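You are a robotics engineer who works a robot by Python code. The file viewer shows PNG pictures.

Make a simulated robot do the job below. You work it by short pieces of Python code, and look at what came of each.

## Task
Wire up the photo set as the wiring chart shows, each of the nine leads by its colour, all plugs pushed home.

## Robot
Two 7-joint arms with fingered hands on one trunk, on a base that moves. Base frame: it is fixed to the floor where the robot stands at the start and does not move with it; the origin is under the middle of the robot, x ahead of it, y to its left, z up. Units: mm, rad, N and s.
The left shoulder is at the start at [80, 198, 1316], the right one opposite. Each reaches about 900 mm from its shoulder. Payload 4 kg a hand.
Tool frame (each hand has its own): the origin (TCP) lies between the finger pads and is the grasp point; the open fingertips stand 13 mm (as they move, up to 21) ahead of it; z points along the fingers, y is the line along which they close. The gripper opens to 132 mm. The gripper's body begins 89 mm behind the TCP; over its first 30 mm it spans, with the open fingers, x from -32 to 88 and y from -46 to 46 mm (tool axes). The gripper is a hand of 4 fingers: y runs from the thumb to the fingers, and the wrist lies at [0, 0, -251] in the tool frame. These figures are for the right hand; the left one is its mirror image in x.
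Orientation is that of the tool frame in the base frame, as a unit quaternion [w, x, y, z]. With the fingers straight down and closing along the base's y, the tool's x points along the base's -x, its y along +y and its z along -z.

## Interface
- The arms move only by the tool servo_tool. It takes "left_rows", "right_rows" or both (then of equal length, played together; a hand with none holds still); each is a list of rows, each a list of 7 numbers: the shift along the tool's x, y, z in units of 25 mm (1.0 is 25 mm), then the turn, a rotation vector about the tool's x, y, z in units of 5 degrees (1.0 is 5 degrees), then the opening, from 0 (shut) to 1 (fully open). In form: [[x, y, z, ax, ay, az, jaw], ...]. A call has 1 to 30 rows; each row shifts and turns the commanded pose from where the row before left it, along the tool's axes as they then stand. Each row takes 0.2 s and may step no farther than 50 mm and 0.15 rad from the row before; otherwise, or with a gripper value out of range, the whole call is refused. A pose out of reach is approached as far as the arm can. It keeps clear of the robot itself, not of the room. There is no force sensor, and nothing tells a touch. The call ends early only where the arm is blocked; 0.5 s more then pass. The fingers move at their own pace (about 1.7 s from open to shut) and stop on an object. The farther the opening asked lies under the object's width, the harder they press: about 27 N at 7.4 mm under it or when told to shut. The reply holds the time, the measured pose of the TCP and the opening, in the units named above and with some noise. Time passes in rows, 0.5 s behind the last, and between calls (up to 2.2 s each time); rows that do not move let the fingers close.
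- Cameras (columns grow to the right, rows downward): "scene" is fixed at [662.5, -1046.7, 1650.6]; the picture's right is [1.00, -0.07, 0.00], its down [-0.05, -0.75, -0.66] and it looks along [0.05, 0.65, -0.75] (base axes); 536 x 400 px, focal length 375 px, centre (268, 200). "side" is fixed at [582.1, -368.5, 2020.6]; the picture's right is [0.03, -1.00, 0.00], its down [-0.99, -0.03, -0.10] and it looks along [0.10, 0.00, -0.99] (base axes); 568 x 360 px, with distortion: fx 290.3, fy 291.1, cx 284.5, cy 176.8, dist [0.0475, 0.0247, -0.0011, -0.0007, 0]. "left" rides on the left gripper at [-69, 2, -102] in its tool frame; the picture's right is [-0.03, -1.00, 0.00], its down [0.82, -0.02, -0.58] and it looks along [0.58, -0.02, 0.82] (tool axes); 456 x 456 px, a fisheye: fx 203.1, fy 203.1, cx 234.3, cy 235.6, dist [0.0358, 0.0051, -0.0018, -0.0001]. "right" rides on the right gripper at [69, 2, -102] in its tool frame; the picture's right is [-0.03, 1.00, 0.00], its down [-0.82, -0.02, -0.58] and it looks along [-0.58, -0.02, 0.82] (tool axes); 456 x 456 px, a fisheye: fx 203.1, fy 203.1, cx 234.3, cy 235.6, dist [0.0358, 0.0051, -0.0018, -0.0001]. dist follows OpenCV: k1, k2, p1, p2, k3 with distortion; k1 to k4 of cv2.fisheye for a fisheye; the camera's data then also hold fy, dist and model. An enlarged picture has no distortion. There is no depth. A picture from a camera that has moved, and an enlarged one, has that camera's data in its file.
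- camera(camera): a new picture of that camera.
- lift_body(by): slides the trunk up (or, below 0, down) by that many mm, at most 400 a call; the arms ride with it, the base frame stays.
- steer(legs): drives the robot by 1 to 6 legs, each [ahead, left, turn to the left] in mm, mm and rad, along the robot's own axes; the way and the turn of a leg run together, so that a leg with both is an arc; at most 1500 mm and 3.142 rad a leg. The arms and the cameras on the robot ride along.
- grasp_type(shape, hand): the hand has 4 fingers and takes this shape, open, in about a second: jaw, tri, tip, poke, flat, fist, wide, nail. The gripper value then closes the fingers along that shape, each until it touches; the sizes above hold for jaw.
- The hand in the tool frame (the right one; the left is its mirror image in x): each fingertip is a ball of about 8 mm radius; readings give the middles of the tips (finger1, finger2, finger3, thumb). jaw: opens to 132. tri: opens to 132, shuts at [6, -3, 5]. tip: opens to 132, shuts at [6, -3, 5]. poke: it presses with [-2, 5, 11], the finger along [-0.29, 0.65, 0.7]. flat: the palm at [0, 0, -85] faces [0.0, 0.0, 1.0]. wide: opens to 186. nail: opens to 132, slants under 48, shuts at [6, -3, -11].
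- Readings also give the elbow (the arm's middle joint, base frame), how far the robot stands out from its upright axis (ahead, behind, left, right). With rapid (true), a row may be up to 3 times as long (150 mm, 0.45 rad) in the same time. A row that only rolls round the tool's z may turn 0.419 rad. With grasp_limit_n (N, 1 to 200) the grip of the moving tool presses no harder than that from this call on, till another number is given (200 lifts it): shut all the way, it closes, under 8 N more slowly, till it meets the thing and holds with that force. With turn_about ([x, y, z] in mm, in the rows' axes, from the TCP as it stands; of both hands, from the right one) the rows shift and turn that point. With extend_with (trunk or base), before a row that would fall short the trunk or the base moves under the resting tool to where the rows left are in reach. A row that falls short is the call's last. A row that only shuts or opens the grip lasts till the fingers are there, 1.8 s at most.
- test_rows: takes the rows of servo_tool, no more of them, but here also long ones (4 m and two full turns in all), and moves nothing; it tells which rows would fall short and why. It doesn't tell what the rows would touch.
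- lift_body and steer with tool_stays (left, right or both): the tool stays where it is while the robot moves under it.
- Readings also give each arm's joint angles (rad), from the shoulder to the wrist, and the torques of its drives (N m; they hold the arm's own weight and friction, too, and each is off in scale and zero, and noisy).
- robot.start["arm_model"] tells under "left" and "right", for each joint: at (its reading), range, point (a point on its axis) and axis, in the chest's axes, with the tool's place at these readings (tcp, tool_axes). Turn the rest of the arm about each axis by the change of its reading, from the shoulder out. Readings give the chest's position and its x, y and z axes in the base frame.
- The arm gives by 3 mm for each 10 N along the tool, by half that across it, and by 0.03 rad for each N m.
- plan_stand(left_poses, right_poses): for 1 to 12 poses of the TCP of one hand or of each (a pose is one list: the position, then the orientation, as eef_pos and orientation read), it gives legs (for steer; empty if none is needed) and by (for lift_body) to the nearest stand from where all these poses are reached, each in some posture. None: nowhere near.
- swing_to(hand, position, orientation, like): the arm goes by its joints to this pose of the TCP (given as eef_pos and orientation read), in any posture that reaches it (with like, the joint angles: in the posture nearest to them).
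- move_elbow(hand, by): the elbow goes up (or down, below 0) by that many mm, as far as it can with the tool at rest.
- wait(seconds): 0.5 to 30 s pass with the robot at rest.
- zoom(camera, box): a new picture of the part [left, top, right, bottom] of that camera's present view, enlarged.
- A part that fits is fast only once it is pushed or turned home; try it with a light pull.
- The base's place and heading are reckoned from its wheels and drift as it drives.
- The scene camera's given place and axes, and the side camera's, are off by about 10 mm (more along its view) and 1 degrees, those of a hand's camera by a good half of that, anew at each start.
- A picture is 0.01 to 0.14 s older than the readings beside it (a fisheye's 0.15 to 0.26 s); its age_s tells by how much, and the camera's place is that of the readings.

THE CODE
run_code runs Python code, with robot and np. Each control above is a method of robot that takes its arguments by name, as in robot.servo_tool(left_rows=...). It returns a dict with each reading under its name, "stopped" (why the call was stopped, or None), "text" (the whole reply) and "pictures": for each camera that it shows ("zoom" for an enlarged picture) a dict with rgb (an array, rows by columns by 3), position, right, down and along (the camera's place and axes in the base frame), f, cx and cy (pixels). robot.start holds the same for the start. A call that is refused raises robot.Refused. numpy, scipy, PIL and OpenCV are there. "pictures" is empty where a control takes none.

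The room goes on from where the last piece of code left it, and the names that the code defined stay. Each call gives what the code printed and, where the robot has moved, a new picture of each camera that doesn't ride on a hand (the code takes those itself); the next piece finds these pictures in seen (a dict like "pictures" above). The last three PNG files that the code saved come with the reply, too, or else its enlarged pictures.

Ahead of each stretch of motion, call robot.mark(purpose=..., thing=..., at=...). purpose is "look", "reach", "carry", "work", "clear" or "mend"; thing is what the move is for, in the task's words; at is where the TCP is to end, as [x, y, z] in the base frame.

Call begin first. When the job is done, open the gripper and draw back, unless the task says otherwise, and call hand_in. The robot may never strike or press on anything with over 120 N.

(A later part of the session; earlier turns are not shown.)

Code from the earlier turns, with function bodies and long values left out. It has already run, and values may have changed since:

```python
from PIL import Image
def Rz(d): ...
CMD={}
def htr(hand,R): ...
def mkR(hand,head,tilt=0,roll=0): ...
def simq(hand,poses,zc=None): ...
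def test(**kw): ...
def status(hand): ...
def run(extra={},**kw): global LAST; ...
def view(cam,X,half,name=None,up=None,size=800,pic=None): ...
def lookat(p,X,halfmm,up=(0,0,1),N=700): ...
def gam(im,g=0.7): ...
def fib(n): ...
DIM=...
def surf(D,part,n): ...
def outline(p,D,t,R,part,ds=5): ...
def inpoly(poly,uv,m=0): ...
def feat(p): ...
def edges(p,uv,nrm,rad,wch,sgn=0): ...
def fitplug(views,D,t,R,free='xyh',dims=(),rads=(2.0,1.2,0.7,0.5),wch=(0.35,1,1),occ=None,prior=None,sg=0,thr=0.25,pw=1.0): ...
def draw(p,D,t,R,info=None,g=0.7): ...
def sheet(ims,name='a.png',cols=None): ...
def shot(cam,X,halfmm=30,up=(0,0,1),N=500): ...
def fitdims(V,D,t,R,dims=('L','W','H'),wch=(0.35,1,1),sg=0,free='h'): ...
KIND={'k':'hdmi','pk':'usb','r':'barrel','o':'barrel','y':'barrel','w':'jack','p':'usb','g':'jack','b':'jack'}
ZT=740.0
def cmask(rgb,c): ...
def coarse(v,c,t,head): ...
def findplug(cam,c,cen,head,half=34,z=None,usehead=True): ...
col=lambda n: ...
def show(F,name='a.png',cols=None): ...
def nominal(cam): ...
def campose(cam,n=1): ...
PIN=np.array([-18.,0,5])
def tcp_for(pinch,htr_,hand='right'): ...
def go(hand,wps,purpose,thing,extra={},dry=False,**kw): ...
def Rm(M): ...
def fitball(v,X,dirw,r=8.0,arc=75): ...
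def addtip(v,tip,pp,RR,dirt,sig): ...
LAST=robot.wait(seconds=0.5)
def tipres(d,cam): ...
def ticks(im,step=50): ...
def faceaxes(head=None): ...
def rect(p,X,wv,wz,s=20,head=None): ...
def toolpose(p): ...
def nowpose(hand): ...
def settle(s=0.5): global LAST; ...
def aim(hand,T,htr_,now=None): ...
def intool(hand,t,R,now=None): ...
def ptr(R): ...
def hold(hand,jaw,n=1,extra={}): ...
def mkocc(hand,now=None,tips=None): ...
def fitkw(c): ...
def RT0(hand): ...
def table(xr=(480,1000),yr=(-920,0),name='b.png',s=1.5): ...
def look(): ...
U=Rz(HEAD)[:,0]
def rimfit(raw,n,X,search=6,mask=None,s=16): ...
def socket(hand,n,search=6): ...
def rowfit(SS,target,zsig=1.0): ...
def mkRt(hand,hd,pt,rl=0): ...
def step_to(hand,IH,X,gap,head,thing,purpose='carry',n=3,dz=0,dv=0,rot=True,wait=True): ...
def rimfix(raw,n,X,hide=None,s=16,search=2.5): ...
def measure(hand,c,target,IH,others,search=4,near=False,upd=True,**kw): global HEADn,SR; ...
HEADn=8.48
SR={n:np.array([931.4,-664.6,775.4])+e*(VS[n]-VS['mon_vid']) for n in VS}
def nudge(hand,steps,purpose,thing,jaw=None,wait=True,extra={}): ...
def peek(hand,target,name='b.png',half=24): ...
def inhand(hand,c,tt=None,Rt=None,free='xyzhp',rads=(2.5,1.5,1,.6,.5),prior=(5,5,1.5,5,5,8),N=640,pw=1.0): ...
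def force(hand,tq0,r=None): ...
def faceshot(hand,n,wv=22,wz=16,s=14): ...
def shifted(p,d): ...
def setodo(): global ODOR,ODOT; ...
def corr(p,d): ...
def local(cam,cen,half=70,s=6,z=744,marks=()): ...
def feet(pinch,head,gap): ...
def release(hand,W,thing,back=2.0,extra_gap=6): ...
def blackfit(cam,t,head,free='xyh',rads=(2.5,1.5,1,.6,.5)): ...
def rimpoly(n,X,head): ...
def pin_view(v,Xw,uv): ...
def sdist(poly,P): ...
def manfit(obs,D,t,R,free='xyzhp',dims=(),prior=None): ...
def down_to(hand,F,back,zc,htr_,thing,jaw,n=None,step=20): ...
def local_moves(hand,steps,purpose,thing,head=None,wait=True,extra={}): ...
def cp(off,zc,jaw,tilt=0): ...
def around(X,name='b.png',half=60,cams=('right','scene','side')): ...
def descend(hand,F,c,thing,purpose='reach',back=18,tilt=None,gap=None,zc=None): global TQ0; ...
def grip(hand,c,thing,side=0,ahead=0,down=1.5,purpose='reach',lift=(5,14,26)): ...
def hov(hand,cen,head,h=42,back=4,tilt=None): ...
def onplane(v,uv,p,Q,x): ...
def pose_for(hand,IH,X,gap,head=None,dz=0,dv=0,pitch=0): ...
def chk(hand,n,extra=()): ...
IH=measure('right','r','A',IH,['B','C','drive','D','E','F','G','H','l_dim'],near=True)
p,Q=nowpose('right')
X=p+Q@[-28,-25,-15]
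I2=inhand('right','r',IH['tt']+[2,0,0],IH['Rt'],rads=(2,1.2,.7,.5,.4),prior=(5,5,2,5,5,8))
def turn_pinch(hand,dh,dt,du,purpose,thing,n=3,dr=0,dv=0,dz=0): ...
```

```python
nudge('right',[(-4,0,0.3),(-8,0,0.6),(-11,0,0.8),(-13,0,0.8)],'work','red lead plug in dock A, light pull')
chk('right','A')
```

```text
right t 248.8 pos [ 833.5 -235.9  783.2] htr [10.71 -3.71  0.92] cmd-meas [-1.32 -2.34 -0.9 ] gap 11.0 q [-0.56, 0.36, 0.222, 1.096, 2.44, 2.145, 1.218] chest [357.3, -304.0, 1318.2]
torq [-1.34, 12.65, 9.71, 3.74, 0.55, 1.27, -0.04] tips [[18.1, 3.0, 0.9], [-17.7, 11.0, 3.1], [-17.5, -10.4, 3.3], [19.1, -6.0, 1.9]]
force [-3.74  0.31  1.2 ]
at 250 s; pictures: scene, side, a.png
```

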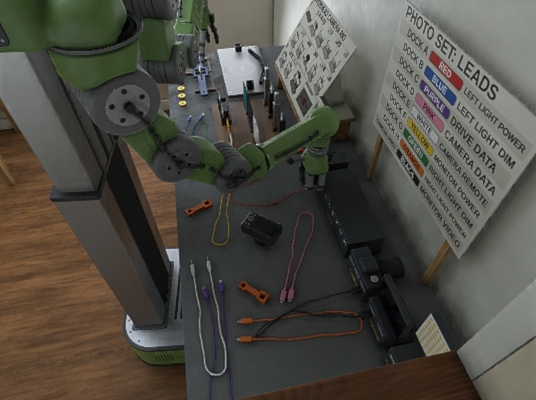

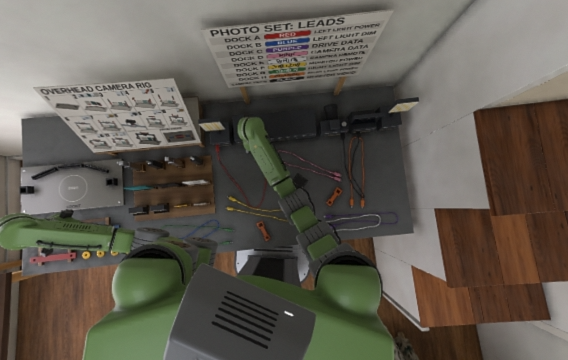

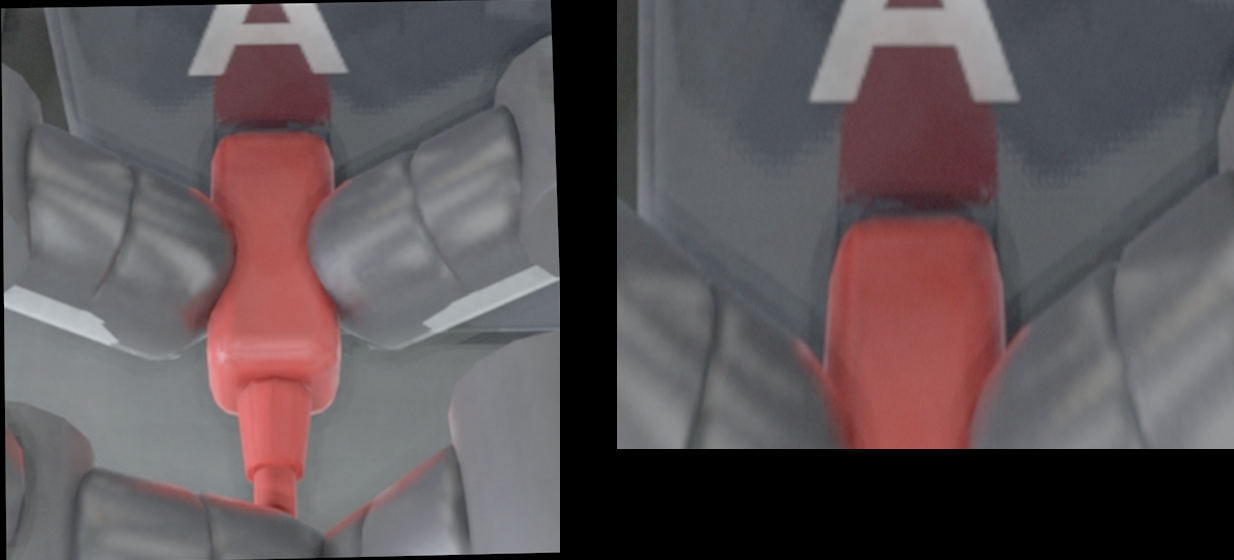

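```python
j=(12+6)/132
nudge('right',[(2.4,0,0),(2.4,0,0),(2.4,0,0,j),(2.4,0,0,j),(2.4,0,0,j)],'clear','red lead plug in dock A')
chk('right','A')
```

```text
right t 252.6 pos [ 834.  -236.2  782.9] htr [10.71 -3.83  0.93] cmd-meas [ 0.55 -1.69 -0.6 ] gap 18.1 q [-0.557, 0.367, 0.216, 1.089, 2.443, 2.14, 1.22] chest [357.0, -304.4, 1316.7]
torq [-1.09, 14.02, 11.29, 4.73, -0.02, 0.44, 0.06] tips [[18.1, 16.9, 6.6], [-18.5, 17.2, 5.9], [-17.9, -16.6, 4.5], [19.4, -17.2, 5.5]]
force [-0.05  0.04  1.37]
at 253 s; pictures: scene, side, a.png
```

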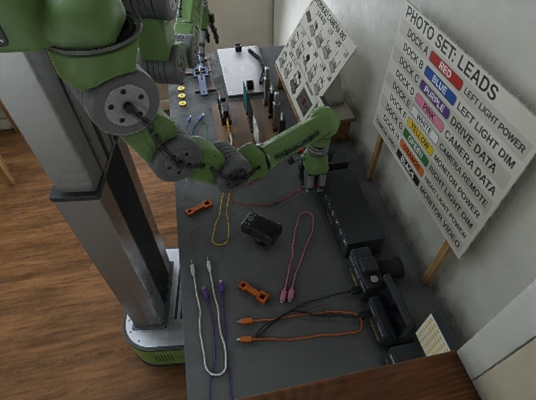

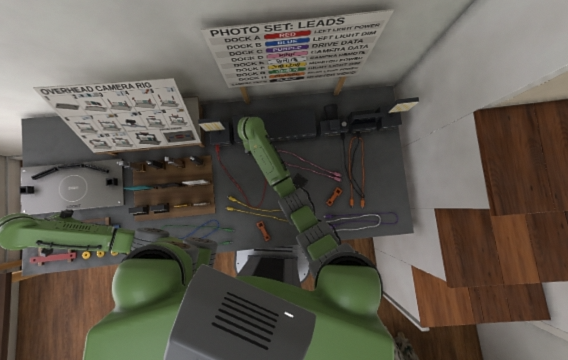

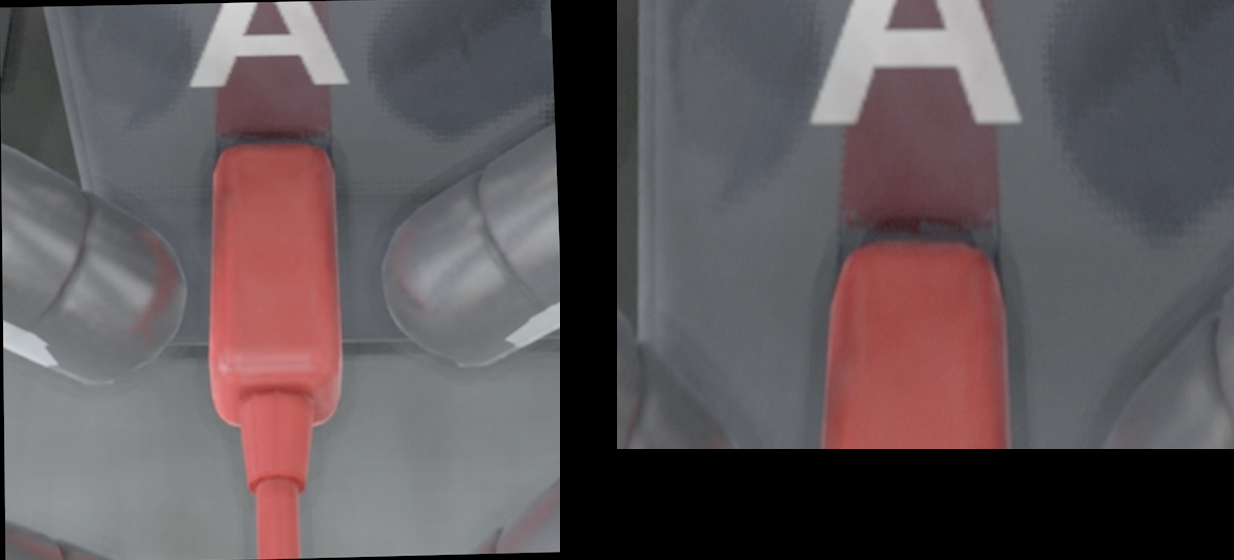

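```python
p,R,j=CMD['right']; a=htr('right',R); M=Rz(HEADn)
T=tcp_for([779,-575,778],(-104,-10,0))
go('right',[(p+M@[-1,0,14],a,j),(p+M@[-6,-3,32],a,j),(np.array([815,-400,832.]),(-45,-8,0),0.35),(T+[3,14,18],(-98,-10,0),70/132),(T,(-104,-10,0),70/132)],'reach','pink lead plug')
settle()
F1=findplug('right','pk',(742,-587),-105,half=26); F2=findplug('right','pk',(722,-589),-105,half=26)
for F in (F1,F2): print(F['cen'],F['head'],F['inf']['rms'])
show([F1,F2]); p,Q=nowpose('right'); tips=[p+Q@t for t in LAST['right_fingertips']]; print(np.round(tips,1))
Image.fromarray(gam(local('right',(760,-580),80,5),0.55)).save('b.png')
around(p+[0,0,20],'c.png',90,cams=('right','scene'))
```

```text
right t 256.7 pos [ 781.2 -555.   788.4] htr [-104.33  -10.09    0.29] cmd-meas [ 1.88 -3.64 -2.35] gap 69.6 q [0.295, -0.082, 0.197, 1.735, 2.457, 2.34, 2.292] chest [355.3, -304.9, 1317.2]
[ 735.65 -586.48  745.  ] -148.38054375312052 0.12426697693876709
[ 724.24 -589.1   745.  ] -121.9584208776343 0.12375706734437293
[[ 826.3 -545.7  787. ]
 [ 817.9 -579.4  780.6]
 [ 735.5 -560.   781.1]
 [ 744.1 -524.4  787.7]]
at 257 s; pictures: scene, side, a.png, b.png, c.png
```

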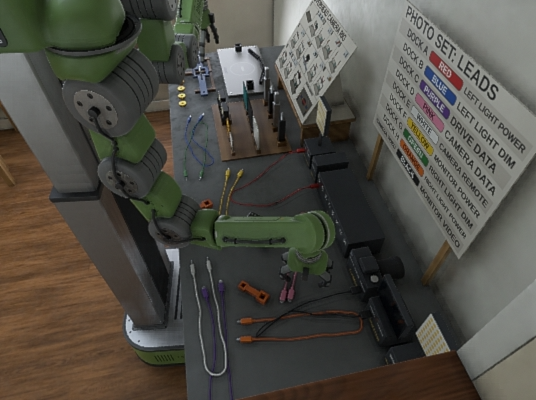

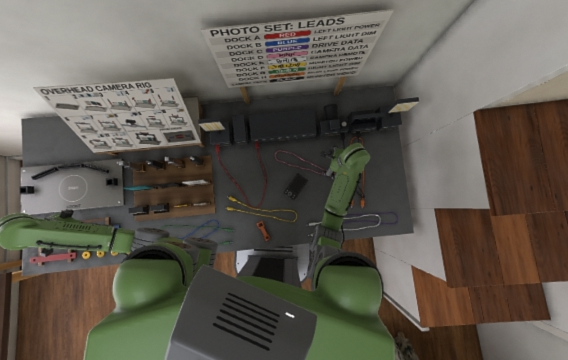

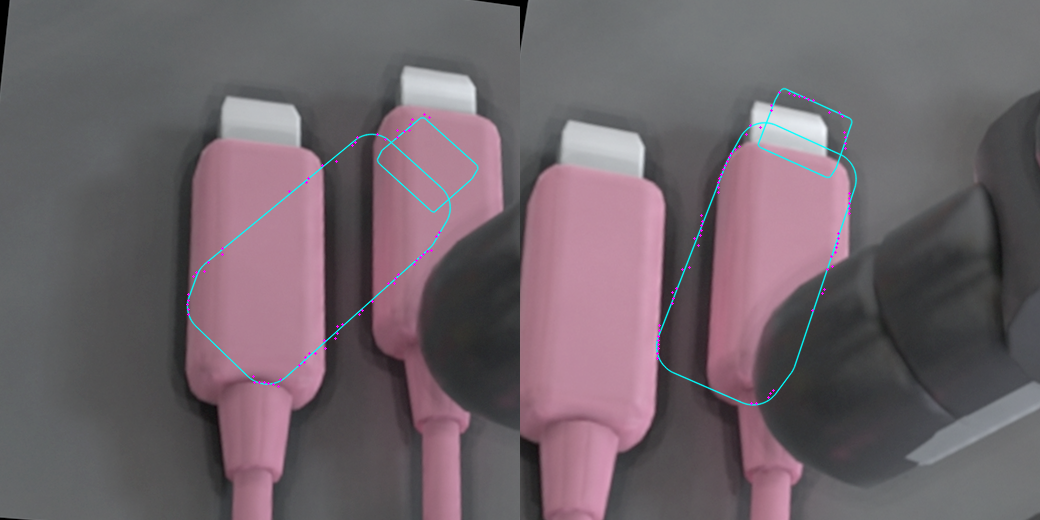

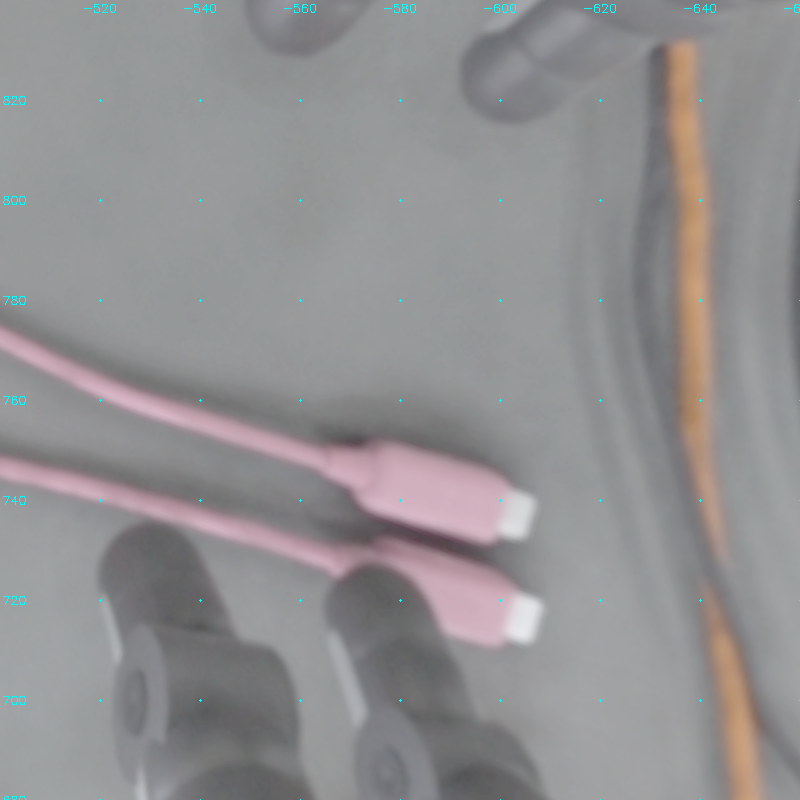

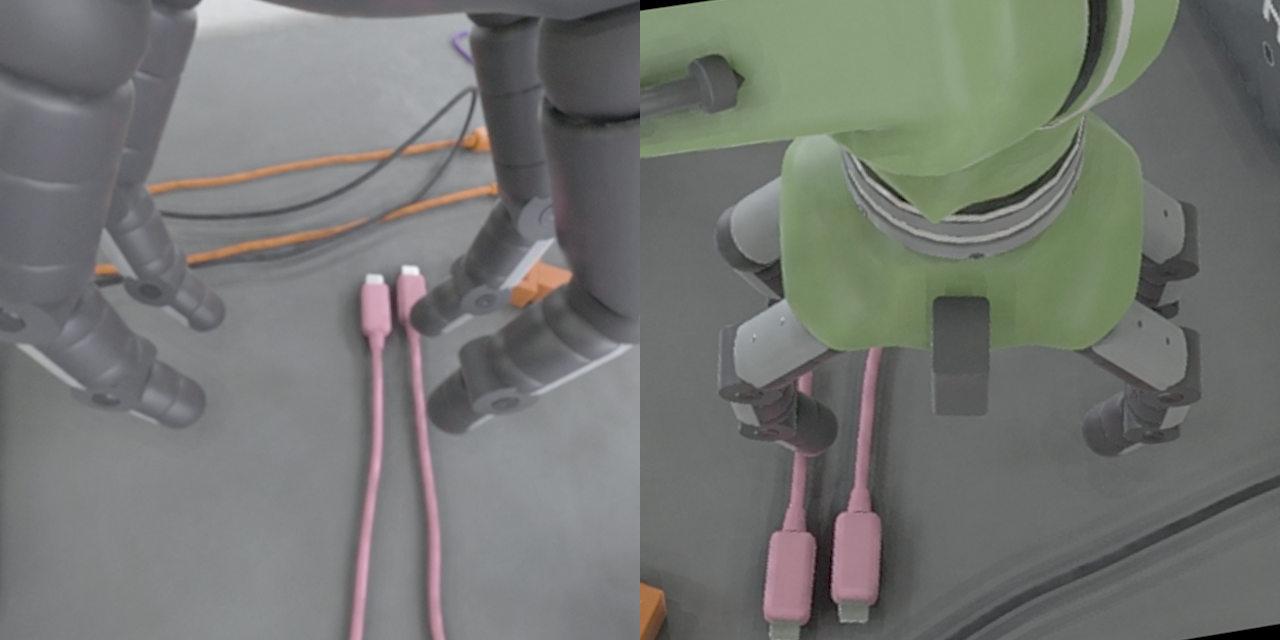

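```python
def fitat(cam,c,cen,head,half=28,z=None,rads=(2.5,1.5,1.0,.6,.5),occ=True):
    D=DIM[KIND[c]]; z=ZT+D['H']/2 if z is None else z; cen=np.r_[np.array(cen[:2],float),z]
    v=shot(cam,cen,half,Rz(head)[:,0],N=520)
    t,R,_,inf=fitplug([v],D,cen+Rz(head)@[14,0,0],Rz(head),'xyh',rads=rads,occ=mkocc(cam) if occ and cam in('left','right') else None,wch=(1,.5,.5) if c in 'kw' else (.35,1,1),sg={'k':1,'w':-1}.get(c,0))
    return dict(v=v,t=t,R=R,inf=inf,D=D,cen=t+R@[-14,0,0],head=head+(np.degrees(np.arctan2(R[1,0],R[0,0]))-head+180)%360-180)
F1=fitat('right','pk',(742,-586),-105); F2=fitat('right','pk',(722,-588),-105)
for F in (F1,F2): print(F['cen'],F['head'],F['inf']['rms'])
show([F1,F2])
```

```text
[ 742.89 -584.93  745.  ] -105.97275562975801 0.08492863679248064
[ 722.64 -586.37  745.  ] -106.54446511039845 0.09629550639873911
at 257 s; pictures: a.png
```

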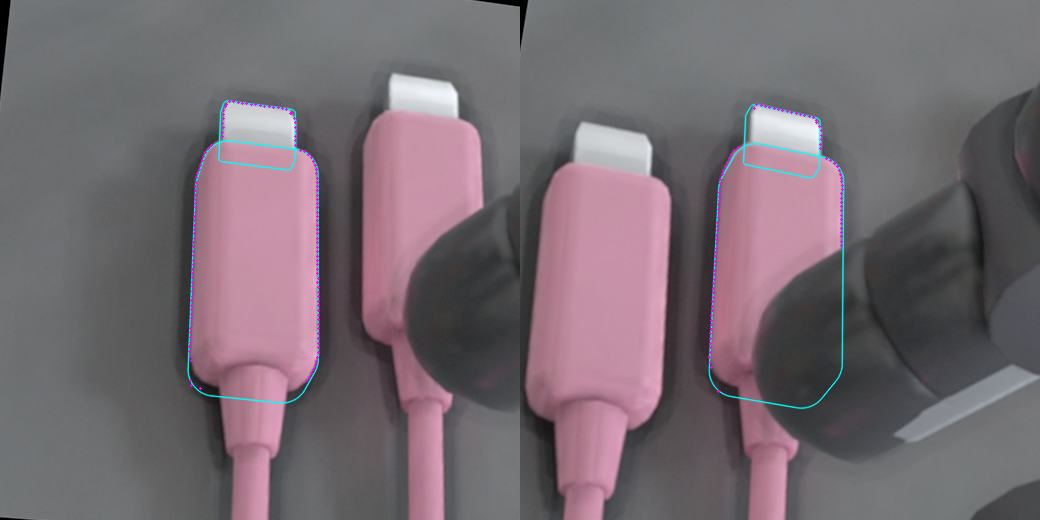

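```python
tipR=np.array(LAST['right_fingertips'][2]); print(tipR)
B=F1['t']+F1['R']@[-43,-9.3,0]; B[2]=749.3; A_=(-106,-10,0); Q=mkR('right',*A_)
T,A_=aim('right',B-Q@tipR,A_); TQ0=np.array(LAST['right_joint torques']); j=70/132
go('right',[(T+[0,0,14],A_,j),(T,A_,j)],'mend','pink lead plugs: part them',step=12); settle()
p,Q=nowpose('right'); print(force('right',TQ0),F1['R'].T@(p+Q@LAST['right_fingertips'][2]-F1['t']))
around(F1['t']+F1['R']@[-30,-10,0],'a.png',40,cams=('right','scene'))
```

```text
[-18.4 -42.9   5.2]
right t 258.6 pos [ 788.  -552.2  758. ] htr [-105.81   -9.68    0.13] cmd-meas [ 1.74 -2.47 -3.92] gap 69.1 q [0.274, -0.038, 0.127, 1.665, 2.555, 2.171, 2.431] chest [354.7, -304.9, 1317.5]
[ 1.47 -0.28 -5.25] [-41.06  -8.5    5.24]
at 259 s; pictures: scene, side, a.png
```

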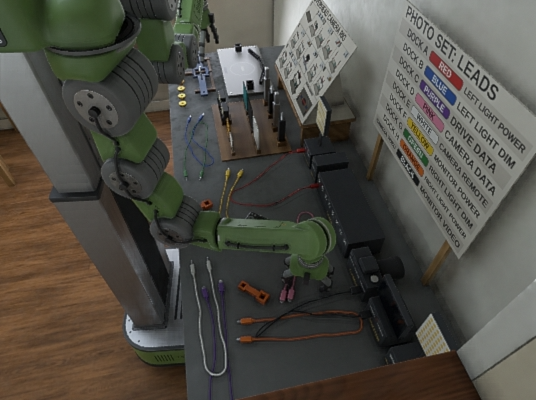

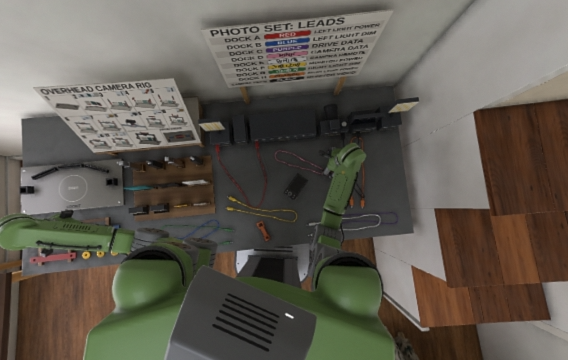

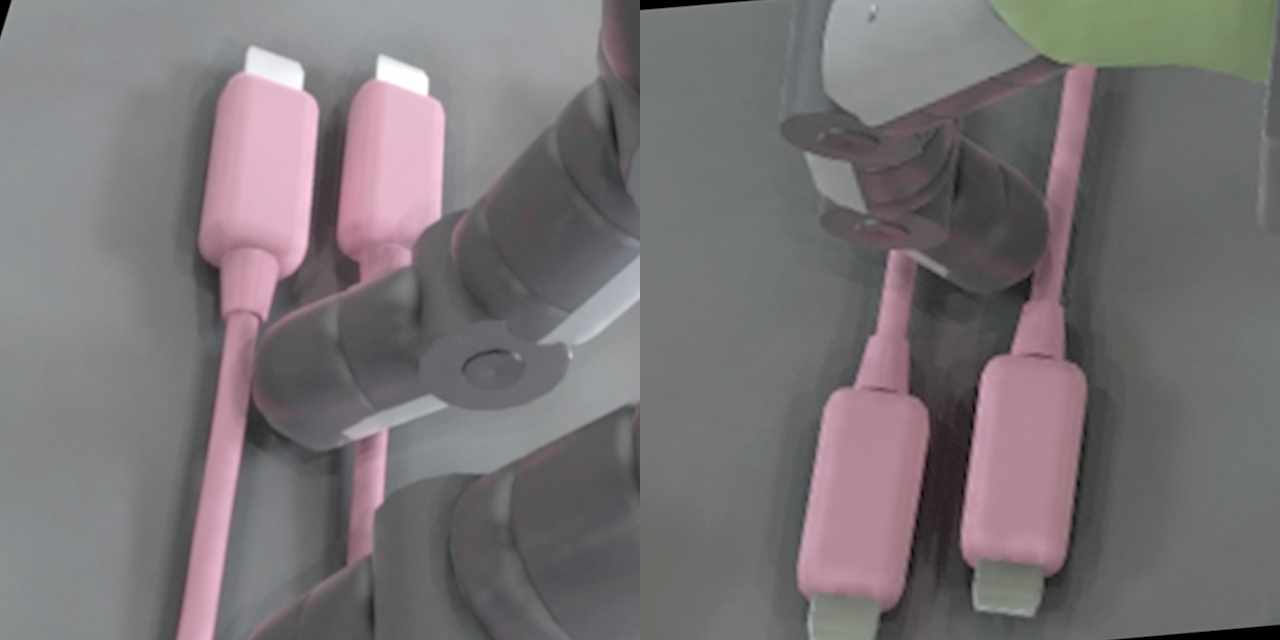

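```python
local_moves('right',[(1.5,3,0.5),(4.5,8,0.7),(6,15,0.7),(6,23,0.7),(6,29,0.7)],'mend','pink lead plugs: part them')
print(force('right',TQ0))
around(F1['t']+F1['R']@[-25,10,0],'a.png',48,cams=('right','scene'))
```

```text
right t 261.3 pos [ 815.7 -566.9  758.2] htr [-105.97   -9.68    0.12] cmd-meas [ 0.27 -1.52 -3.42] gap 68.8 q [0.291, 0.052, 0.119, 1.569, 2.564, 2.157, 2.421] chest [355.2, -305.6, 1316.2]
[ 2.35 -0.36  0.58]
at 262 s; pictures: scene, side, a.png
```

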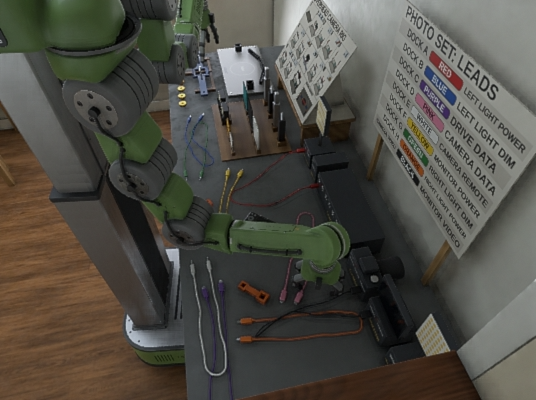

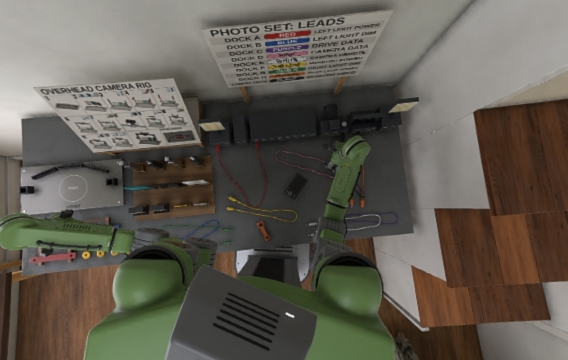

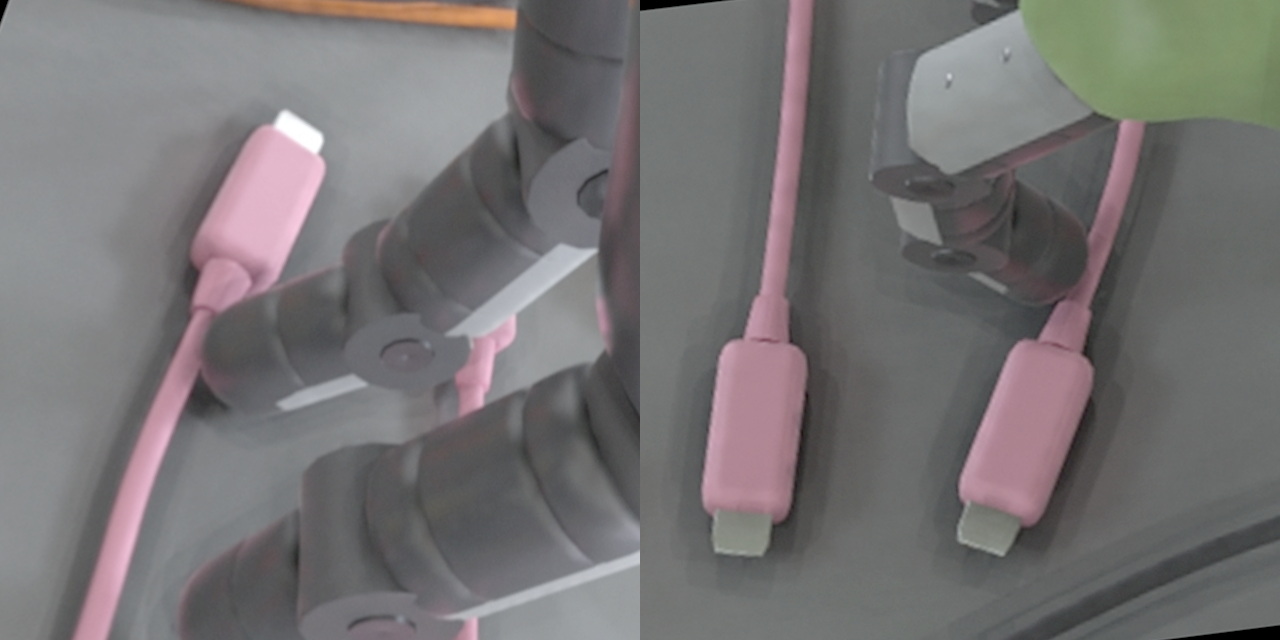

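```python
F=findplug('right','pk',(762,-597),-120,half=24); print(F['cen'],F['head'],F['inf']['rms'])
p,R,j=CMD['right']; a=htr('right',R)
T,A_=hov('right',F['cen'],F['head'],h=20); T,A_=aim('right',T,A_)
go('right',[(p+[-5,0,9],a,j),((p+T)/2+[0,0,12],(a+A_)/2,0.33),(T,A_,21/132)],'reach','pink lead plug',step=16); settle()
F=findplug('right','pk',F['cen'],F['head'],half=24); print(F['cen'],F['head'],F['inf']['rms']); show([F])
Image.fromarray(gam(local('right',(752,-585),55,7,marks=feet((F['t']+F['R']@[-18,0,0]),F['head'],21)),0.55)).save('b.png')
```

```text
[ 763.29 -594.52  745.  ] -121.2823375265724 0.08474377529026726
right t 263.0 pos [ 774.4 -579.6  774.1] htr [-121.21   -6.2     0.2 ] cmd-meas [ 0.84 -1.38 -2.76] gap 19.8 q [0.314, -0.093, 0.162, 1.747, 2.45, 2.238, 2.613] chest [355.1, -305.7, 1316.2]
[ 762.81 -595.01  745.  ] -120.17521877888504 0.08022199808699039
at 263 s; pictures: scene, side, a.png, b.png
```

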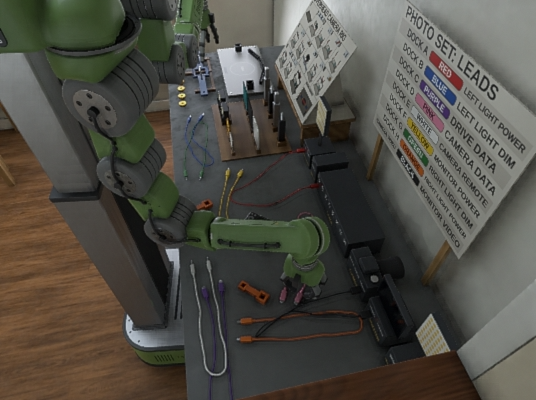

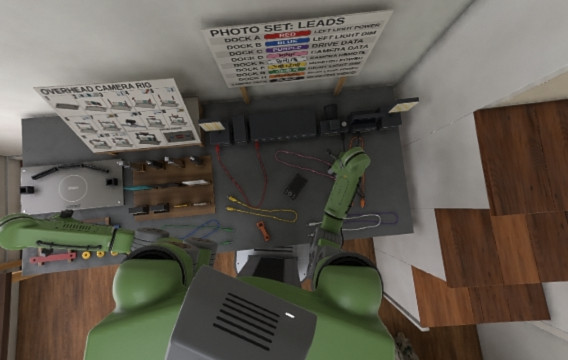

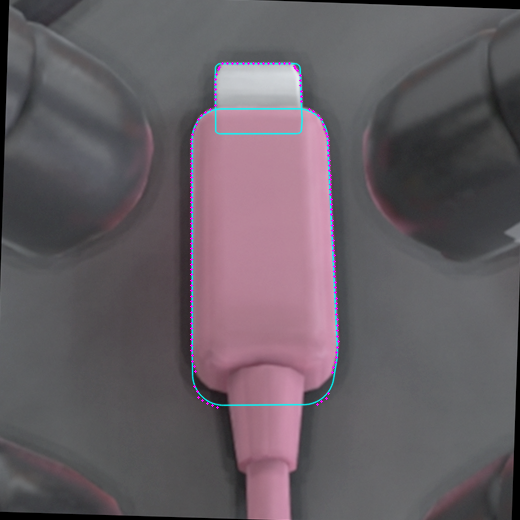

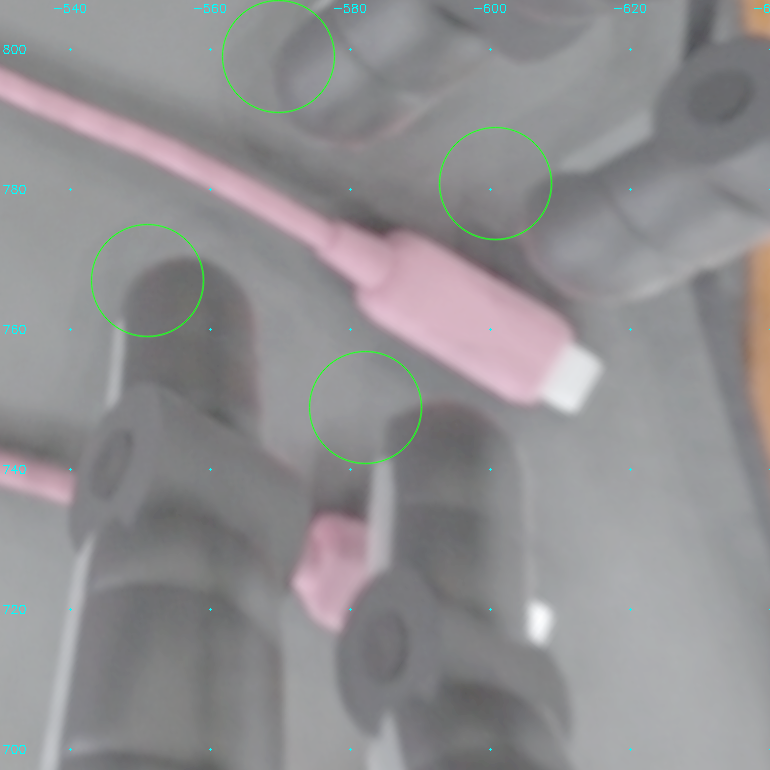

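```python
vs=shot('scene',F['cen'],26,F['R'][:,0],N=400)
D0=dict(DIM['usb']); D0['L']=26.5
for dims in [('L','W','H','l'),('L','W','H','l','r','a','b')]:
    V,t,R,D,inf=fitdims([F['v'],vs,F1['v']][:2],D0,F['t'],F['R'],dims=dims,wch=(1,1,1))
    print({k:round(x,2) for k,x in D.items()},inf['rms'],inf['sd'])
sheet([gam(F['v']['rgb'],0.35),draw(V[0],D,t,R,inf,0.5),draw(V[1],D,t,R,inf,0.5)],'a.png')
```

```text
{'L': np.float64(27.37), 'W': np.float64(12.97), 'H': np.float64(8.76), 'r': 2.8, 'l': np.float64(6.28), 'a': 8.3, 'b': 2.6, 'rp': 0.5, 'rnd': 0} 0.05937526498994932 [0.14 0.19 0.04 0.28 0.06 0.55 0.2 ]
{'L': np.float64(28.08), 'W': np.float64(13.02), 'H': np.float64(9.43), 'r': np.float64(3.4), 'l': np.float64(6.24), 'a': np.float64(8.32), 'b': np.float64(1.47), 'rp': 0.5, 'rnd': 0} 0.05208171016543007 [0.14 0.32 0.04 0.58 0.07 0.75 0.42 0.43 0.16 0.92]
at 263 s; pictures: a.png
```

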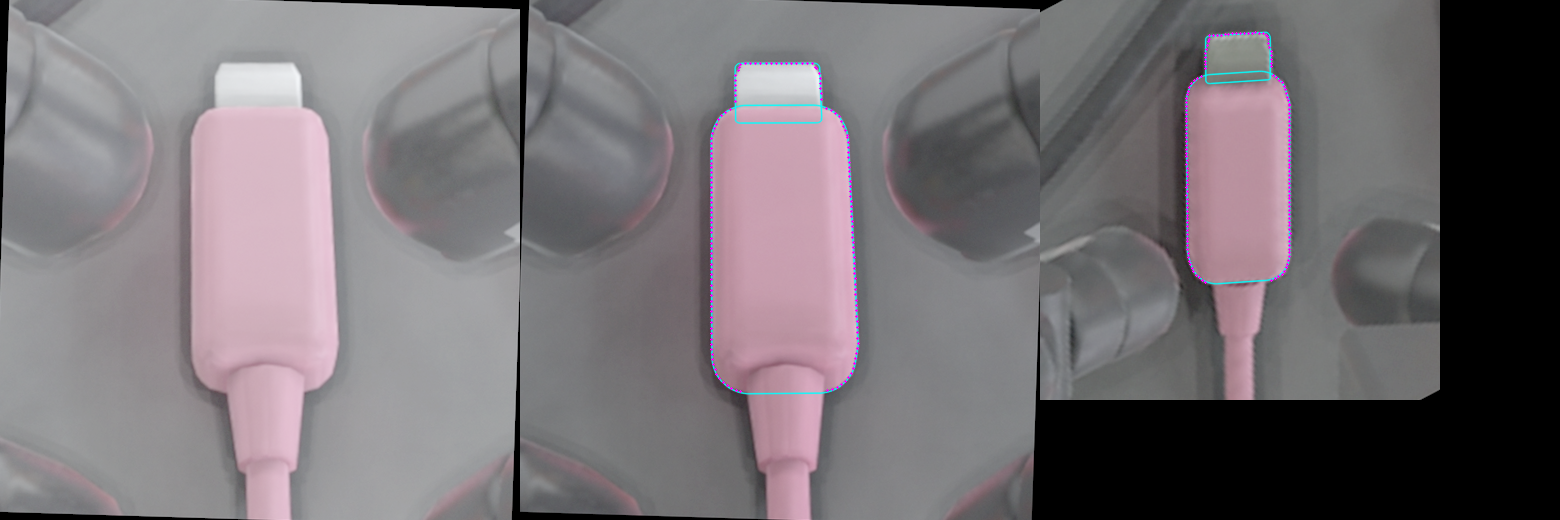

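```python
D0=dict(DIM['usb']); D0.update(L=28,H=8.5,b=2.5,a=8.3); t0=F['t'].copy(); t0[2]=ZT+4.3+1
V,t,R,D,inf=fitdims([F['v'],vs],D0,t0,F['R'],dims=('W','H','r','l'),wch=(1,1,1)); print({k:round(float(x),2) for k,x in D.items()},inf['rms'],inf['sd'])
DIM['usb']={k:round(float(x),2) for k,x in D.items()}
F=fitat('right','pk',F['cen'],F['head']); print(F['cen'],F['head'],F['inf']['rms'])
descend('right',F,'pk','pink lead plug',back=18.5,zc=749,gap=21)
F2=fitat('right','pk',F['cen'],F['head']); print(F2['cen'],F2['head'],F2['inf']['rms']); 
tt,Rt=intool('right',F2['t'],F2['R'],nowpose('right')); print(tt,ptr(RT0('right')@Rt), LAST['right_fingertips'])
show([F2])
```

```text
{'L': 28.0, 'W': 12.99, 'H': 9.65, 'r': 3.43, 'l': 5.94, 'a': 8.3, 'b': 2.5, 'rp': 0.5, 'rnd': 0.0} 0.057422698013852184 [0.14 0.08 0.04 0.06 0.73 0.21 0.11]
[ 762.28 -595.77  744.83] -120.0393919459413 0.04985638803754954
right t 264.2 pos [ 773.4 -579.6  756.3] htr [-120.18   -5.73    0.39] cmd-meas [ 0.63 -0.99 -3.19] gap 21.1 q [0.309, -0.084, 0.129, 1.716, 2.492, 2.152, 2.642] chest [354.8, -305.4, 1316.3]
force [ 0.27 -0.23 -4.78]
[ 761.86 -595.93  744.83] -120.06627889272625 0.0535134313753377
[-36.35  -0.31   8.08] [ 0.18  5.76 -0.28] [[17.7, 18.2, 4.8], [-17.1, 19.0, 4.9], [-17.5, -18.0, 5.1], [19.0, -18.1, 5.1]]
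at 265 s; pictures: scene, side, a.png
```

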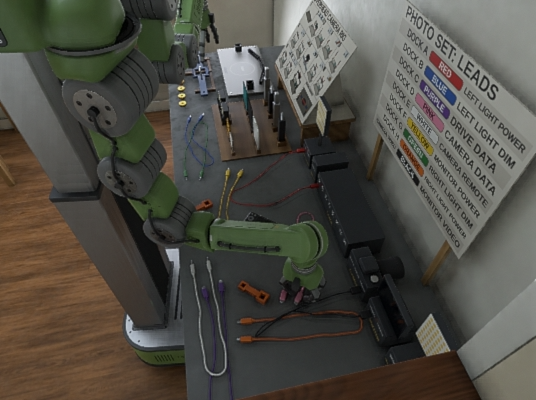

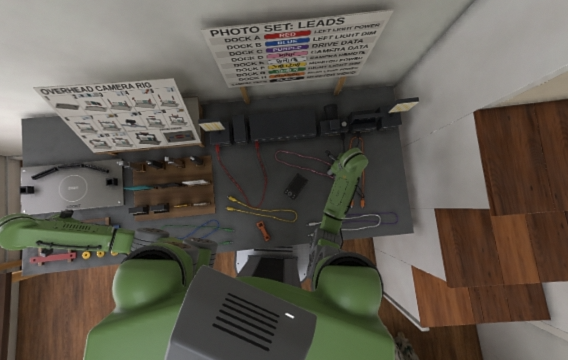

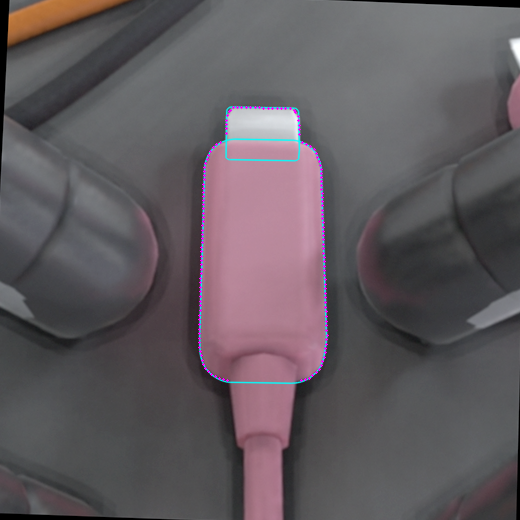

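```python
grip('right','pk','pink lead plug',down=-0.3)
IH=inhand('right','pk',np.array([-36.5,0,8.0]),mkRt('right',0,6))
sheet([draw(IH['v'],IH['D'],IH['t'],IH['R'],IH['inf'],0.6)],'a.png')
```

```text
right t 266.2 pos [ 772.4 -579.8  755.6] htr [-120.18   -5.63    0.33] cmd-meas [ 1.63 -0.79 -2.19] gap 8.6 q [0.311, -0.084, 0.129, 1.716, 2.494, 2.149, 2.644] chest [355.0, -305.5, 1316.2]
force [-0.23 -0.36 -1.8 ] [[17.7, 4.8, 2.8], [-17.7, 10.9, 3.7], [-18.0, -11.4, 4.8], [19.2, -6.4, 2.9]]
right t 268.7 pos [ 771.5 -579.7  783. ] htr [-120.19   -6.1     0.2 ] cmd-meas [ 2.53 -0.89 -3.59] gap 1.2 q [0.312, -0.105, 0.183, 1.763, 2.421, 2.279, 2.569] chest [355.1, -305.7, 1316.2]
[[18.3, 5.0, 3.5], [-18.0, 4.8, 3.0], [-18.3, -3.9, 2.1], [17.3, -4.9, 4.1]]
in hand [-37.35   0.02   7.24] hpr [ 3.39 11.5  -0.41] sd [0.59 0.16 1.04 0.45 2.52] rms 0.137 39
at 269 s; pictures: scene, side, a.png
```

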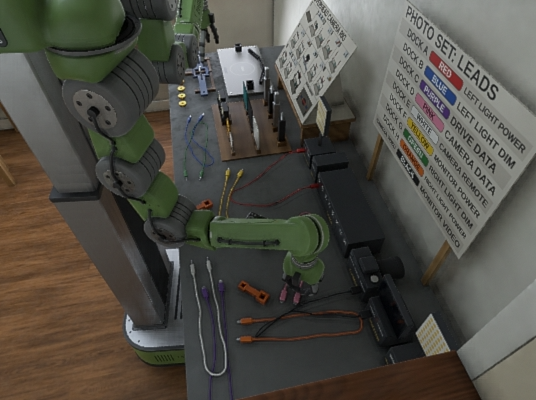

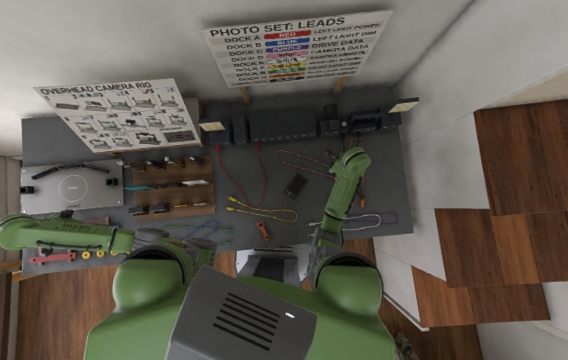

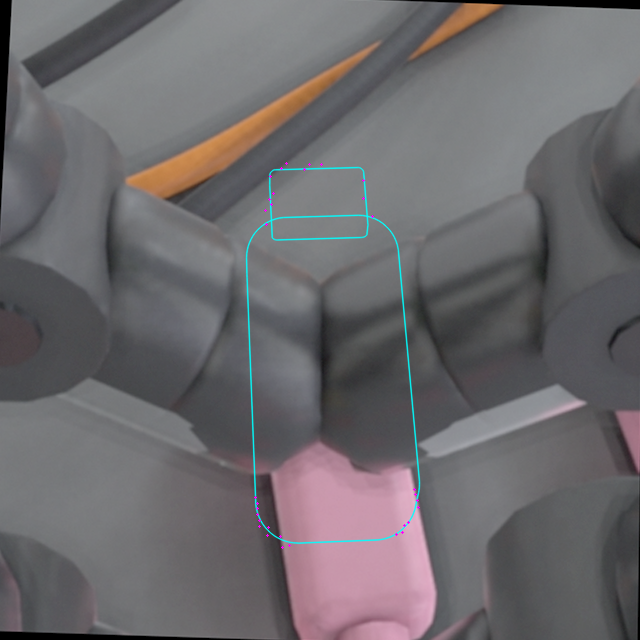

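```python
local_moves('right',[(0,0,-6,21/132),(0,0,-8,21/132)],'mend','pink lead plug')
F=findplug('right','pk',F['cen'],F['head'],half=26); print(F['cen'],F['head'],F['inf']['rms']); 
p,Q=nowpose('right')
sheet([draw(F['v'],F['D'],F['t'],F['R'],F['inf'],0.6),gam(shot('scene',p+Q@[-18,0,10],30,(0,0,1),N=640)['rgb'],0.5)],'a.png')
```

```text
right t 270.0 pos [ 773.6 -579.6  774.1] htr [-120.19   -6.1     0.2 ] cmd-meas [ 0.43 -0.99 -2.69] gap 19.7 q [0.314, -0.098, 0.164, 1.747, 2.449, 2.234, 2.595] chest [355.1, -305.7, 1316.2]
[ 757.01 -596.11  744.83] -111.69833420658372 0.056903407483842795
at 270 s; pictures: scene, side, a.png
```

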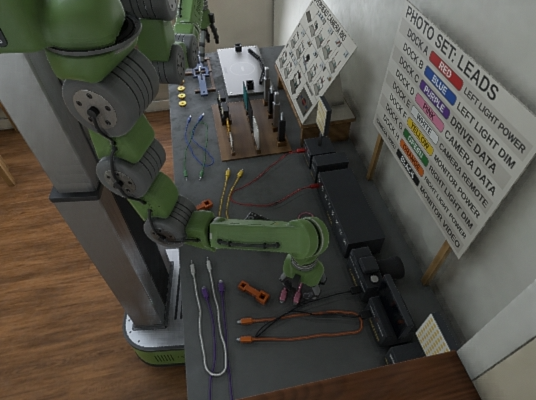

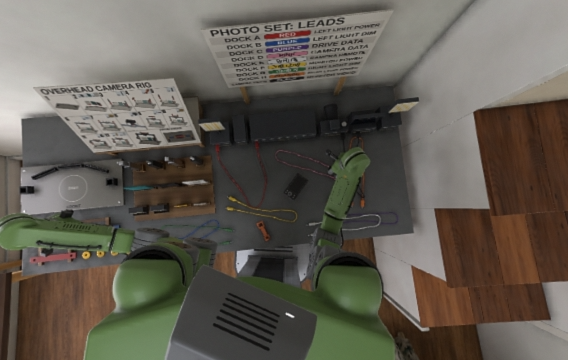

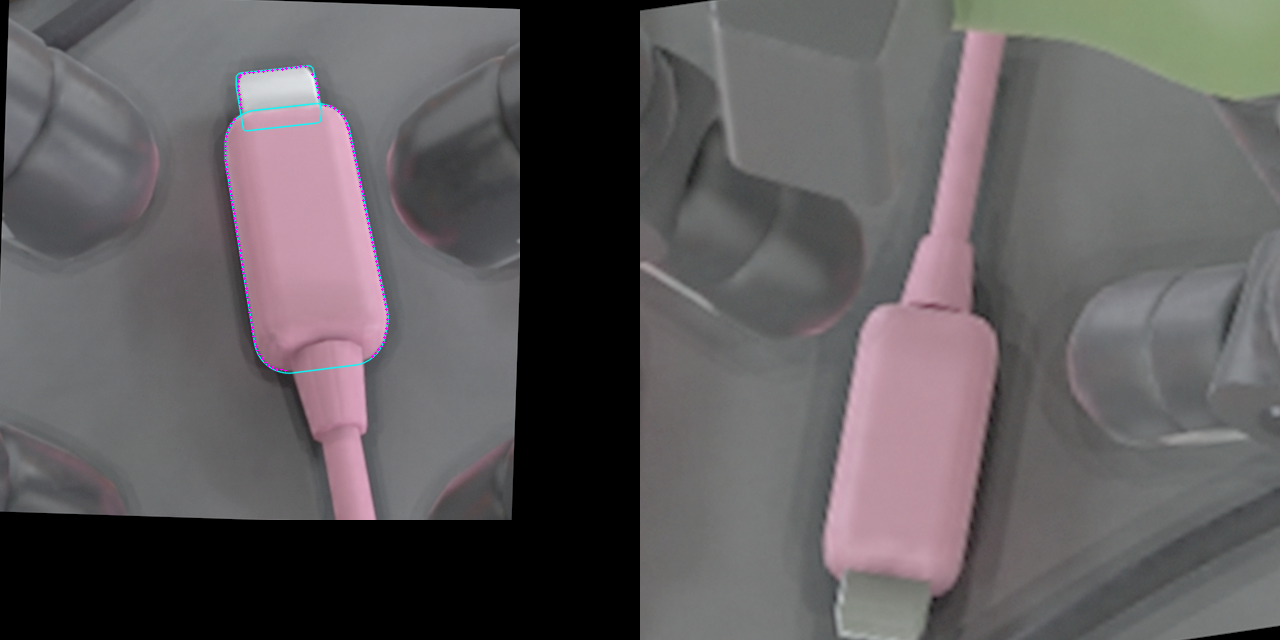

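```python
descend('right',F,'pk','pink lead plug',purpose='mend',back=18.5,zc=748.5,gap=19,tilt=-7)
F2=fitat('right','pk',F['cen'],F['head']); print(F2['cen'],F2['head'],F2['inf']['rms']); 
tt,Rt=intool('right',F2['t'],F2['R'],nowpose('right')); print(tt,ptr(RT0('right')@Rt), LAST['right_fingertips'])
p,Q=nowpose('right')
sheet([draw(F2['v'],F2['D'],F2['t'],F2['R'],F2['inf'],0.6),gam(shot('scene',p+Q@[-18,0,5],30,(0,0,1),N=640)['rgb'],0.5)],'a.png')
```

```text
right t 271.2 pos [ 767.4 -577.1  757.9] htr [-111.47   -6.87    0.1 ] cmd-meas [ 0.06 -1.16 -3.22] gap 18.4 q [0.323, -0.098, 0.147, 1.716, 2.498, 2.182, 2.466] chest [355.2, -305.7, 1316.2]
force [-0.87 -0.22  0.57]
[ 757.36 -594.87  744.83] -111.61524520733246 0.05150283007174348
[-38.08  -0.94   8.21] [-0.01  6.79 -0.13] [[18.3, 16.7, 5.0], [-18.1, 17.2, 4.5], [-18.4, -17.0, 4.8], [17.9, -18.3, 5.3]]
at 272 s; pictures: scene, side, a.png
```

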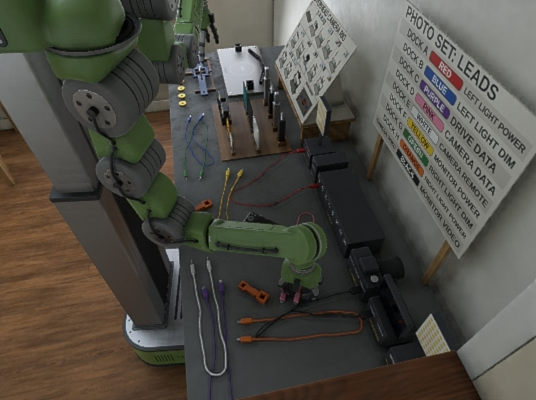

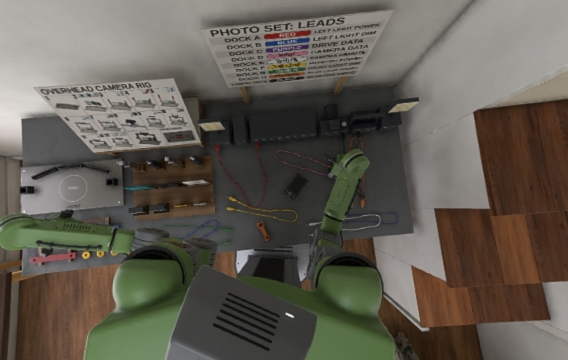

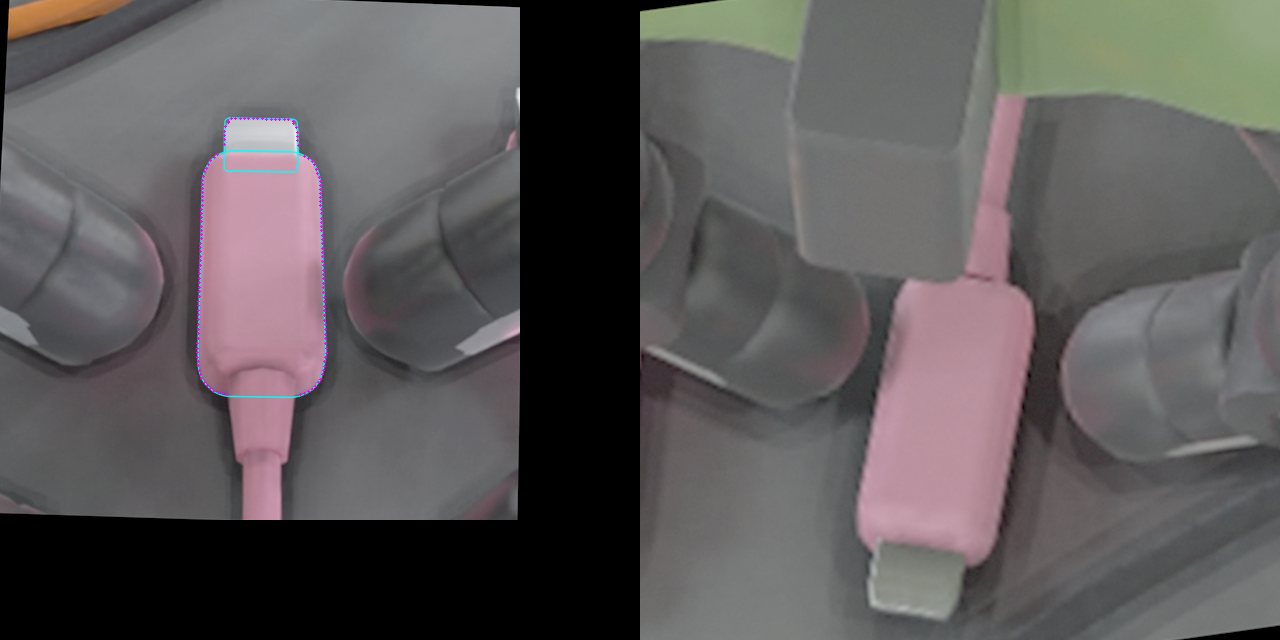

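```python
local_moves('right',[(1.2,-0.8,-2.8)],'mend','pink lead plug',wait=False); print(force('right',TQ0))
local_moves('right',[(0,0,0,0.0),(0,0,0,0.0)],'mend','pink lead plug',extra=dict(grasp_limit_n=8)); print(force('right',TQ0),LAST['right_fingertips'])
IH=inhand('right','pk',np.array([-36.8,0,8.0]),mkRt('right',0,7)); p,Q=IH['now']
sheet([draw(IH['v'],IH['D'],IH['t'],IH['R'],IH['inf'],0.6),gam(shot('scene',p+Q@[-18,0,5],30,(0,0,1),N=640)['rgb'],0.5)],'a.png')
```

```text
right t 272.4 pos [ 765.9 -577.3  756.5] htr [-111.62   -6.74    0.28] cmd-meas [ 0.38 -1.78 -4.62] gap 18.4 q [0.326, -0.099, 0.145, 1.716, 2.501, 2.175, 2.468] chest [355.9, -305.1, 1316.3]
[-1.17 -0.62 -5.61]
right t 274.2 pos [ 766.2 -579.   756.3] htr [-111.61   -6.67    0.38] cmd-meas [ 0.08 -0.08 -4.42] gap 3.9 q [0.326, -0.101, 0.145, 1.717, 2.501, 2.171, 2.468] chest [356.0, -305.6, 1316.2]
[-0.15  0.36 -5.65] [[18.2, 5.5, 4.4], [-17.9, 12.5, 4.7], [-17.8, -13.3, 5.1], [17.0, -6.4, 4.2]]
in hand [-36.43  -0.4    7.42] hpr [-0.42  6.13  0.05] sd [0.38 0.06 0.5  0.22 0.9 ] rms 0.054 98
at 274 s; pictures: scene, side, a.png
```

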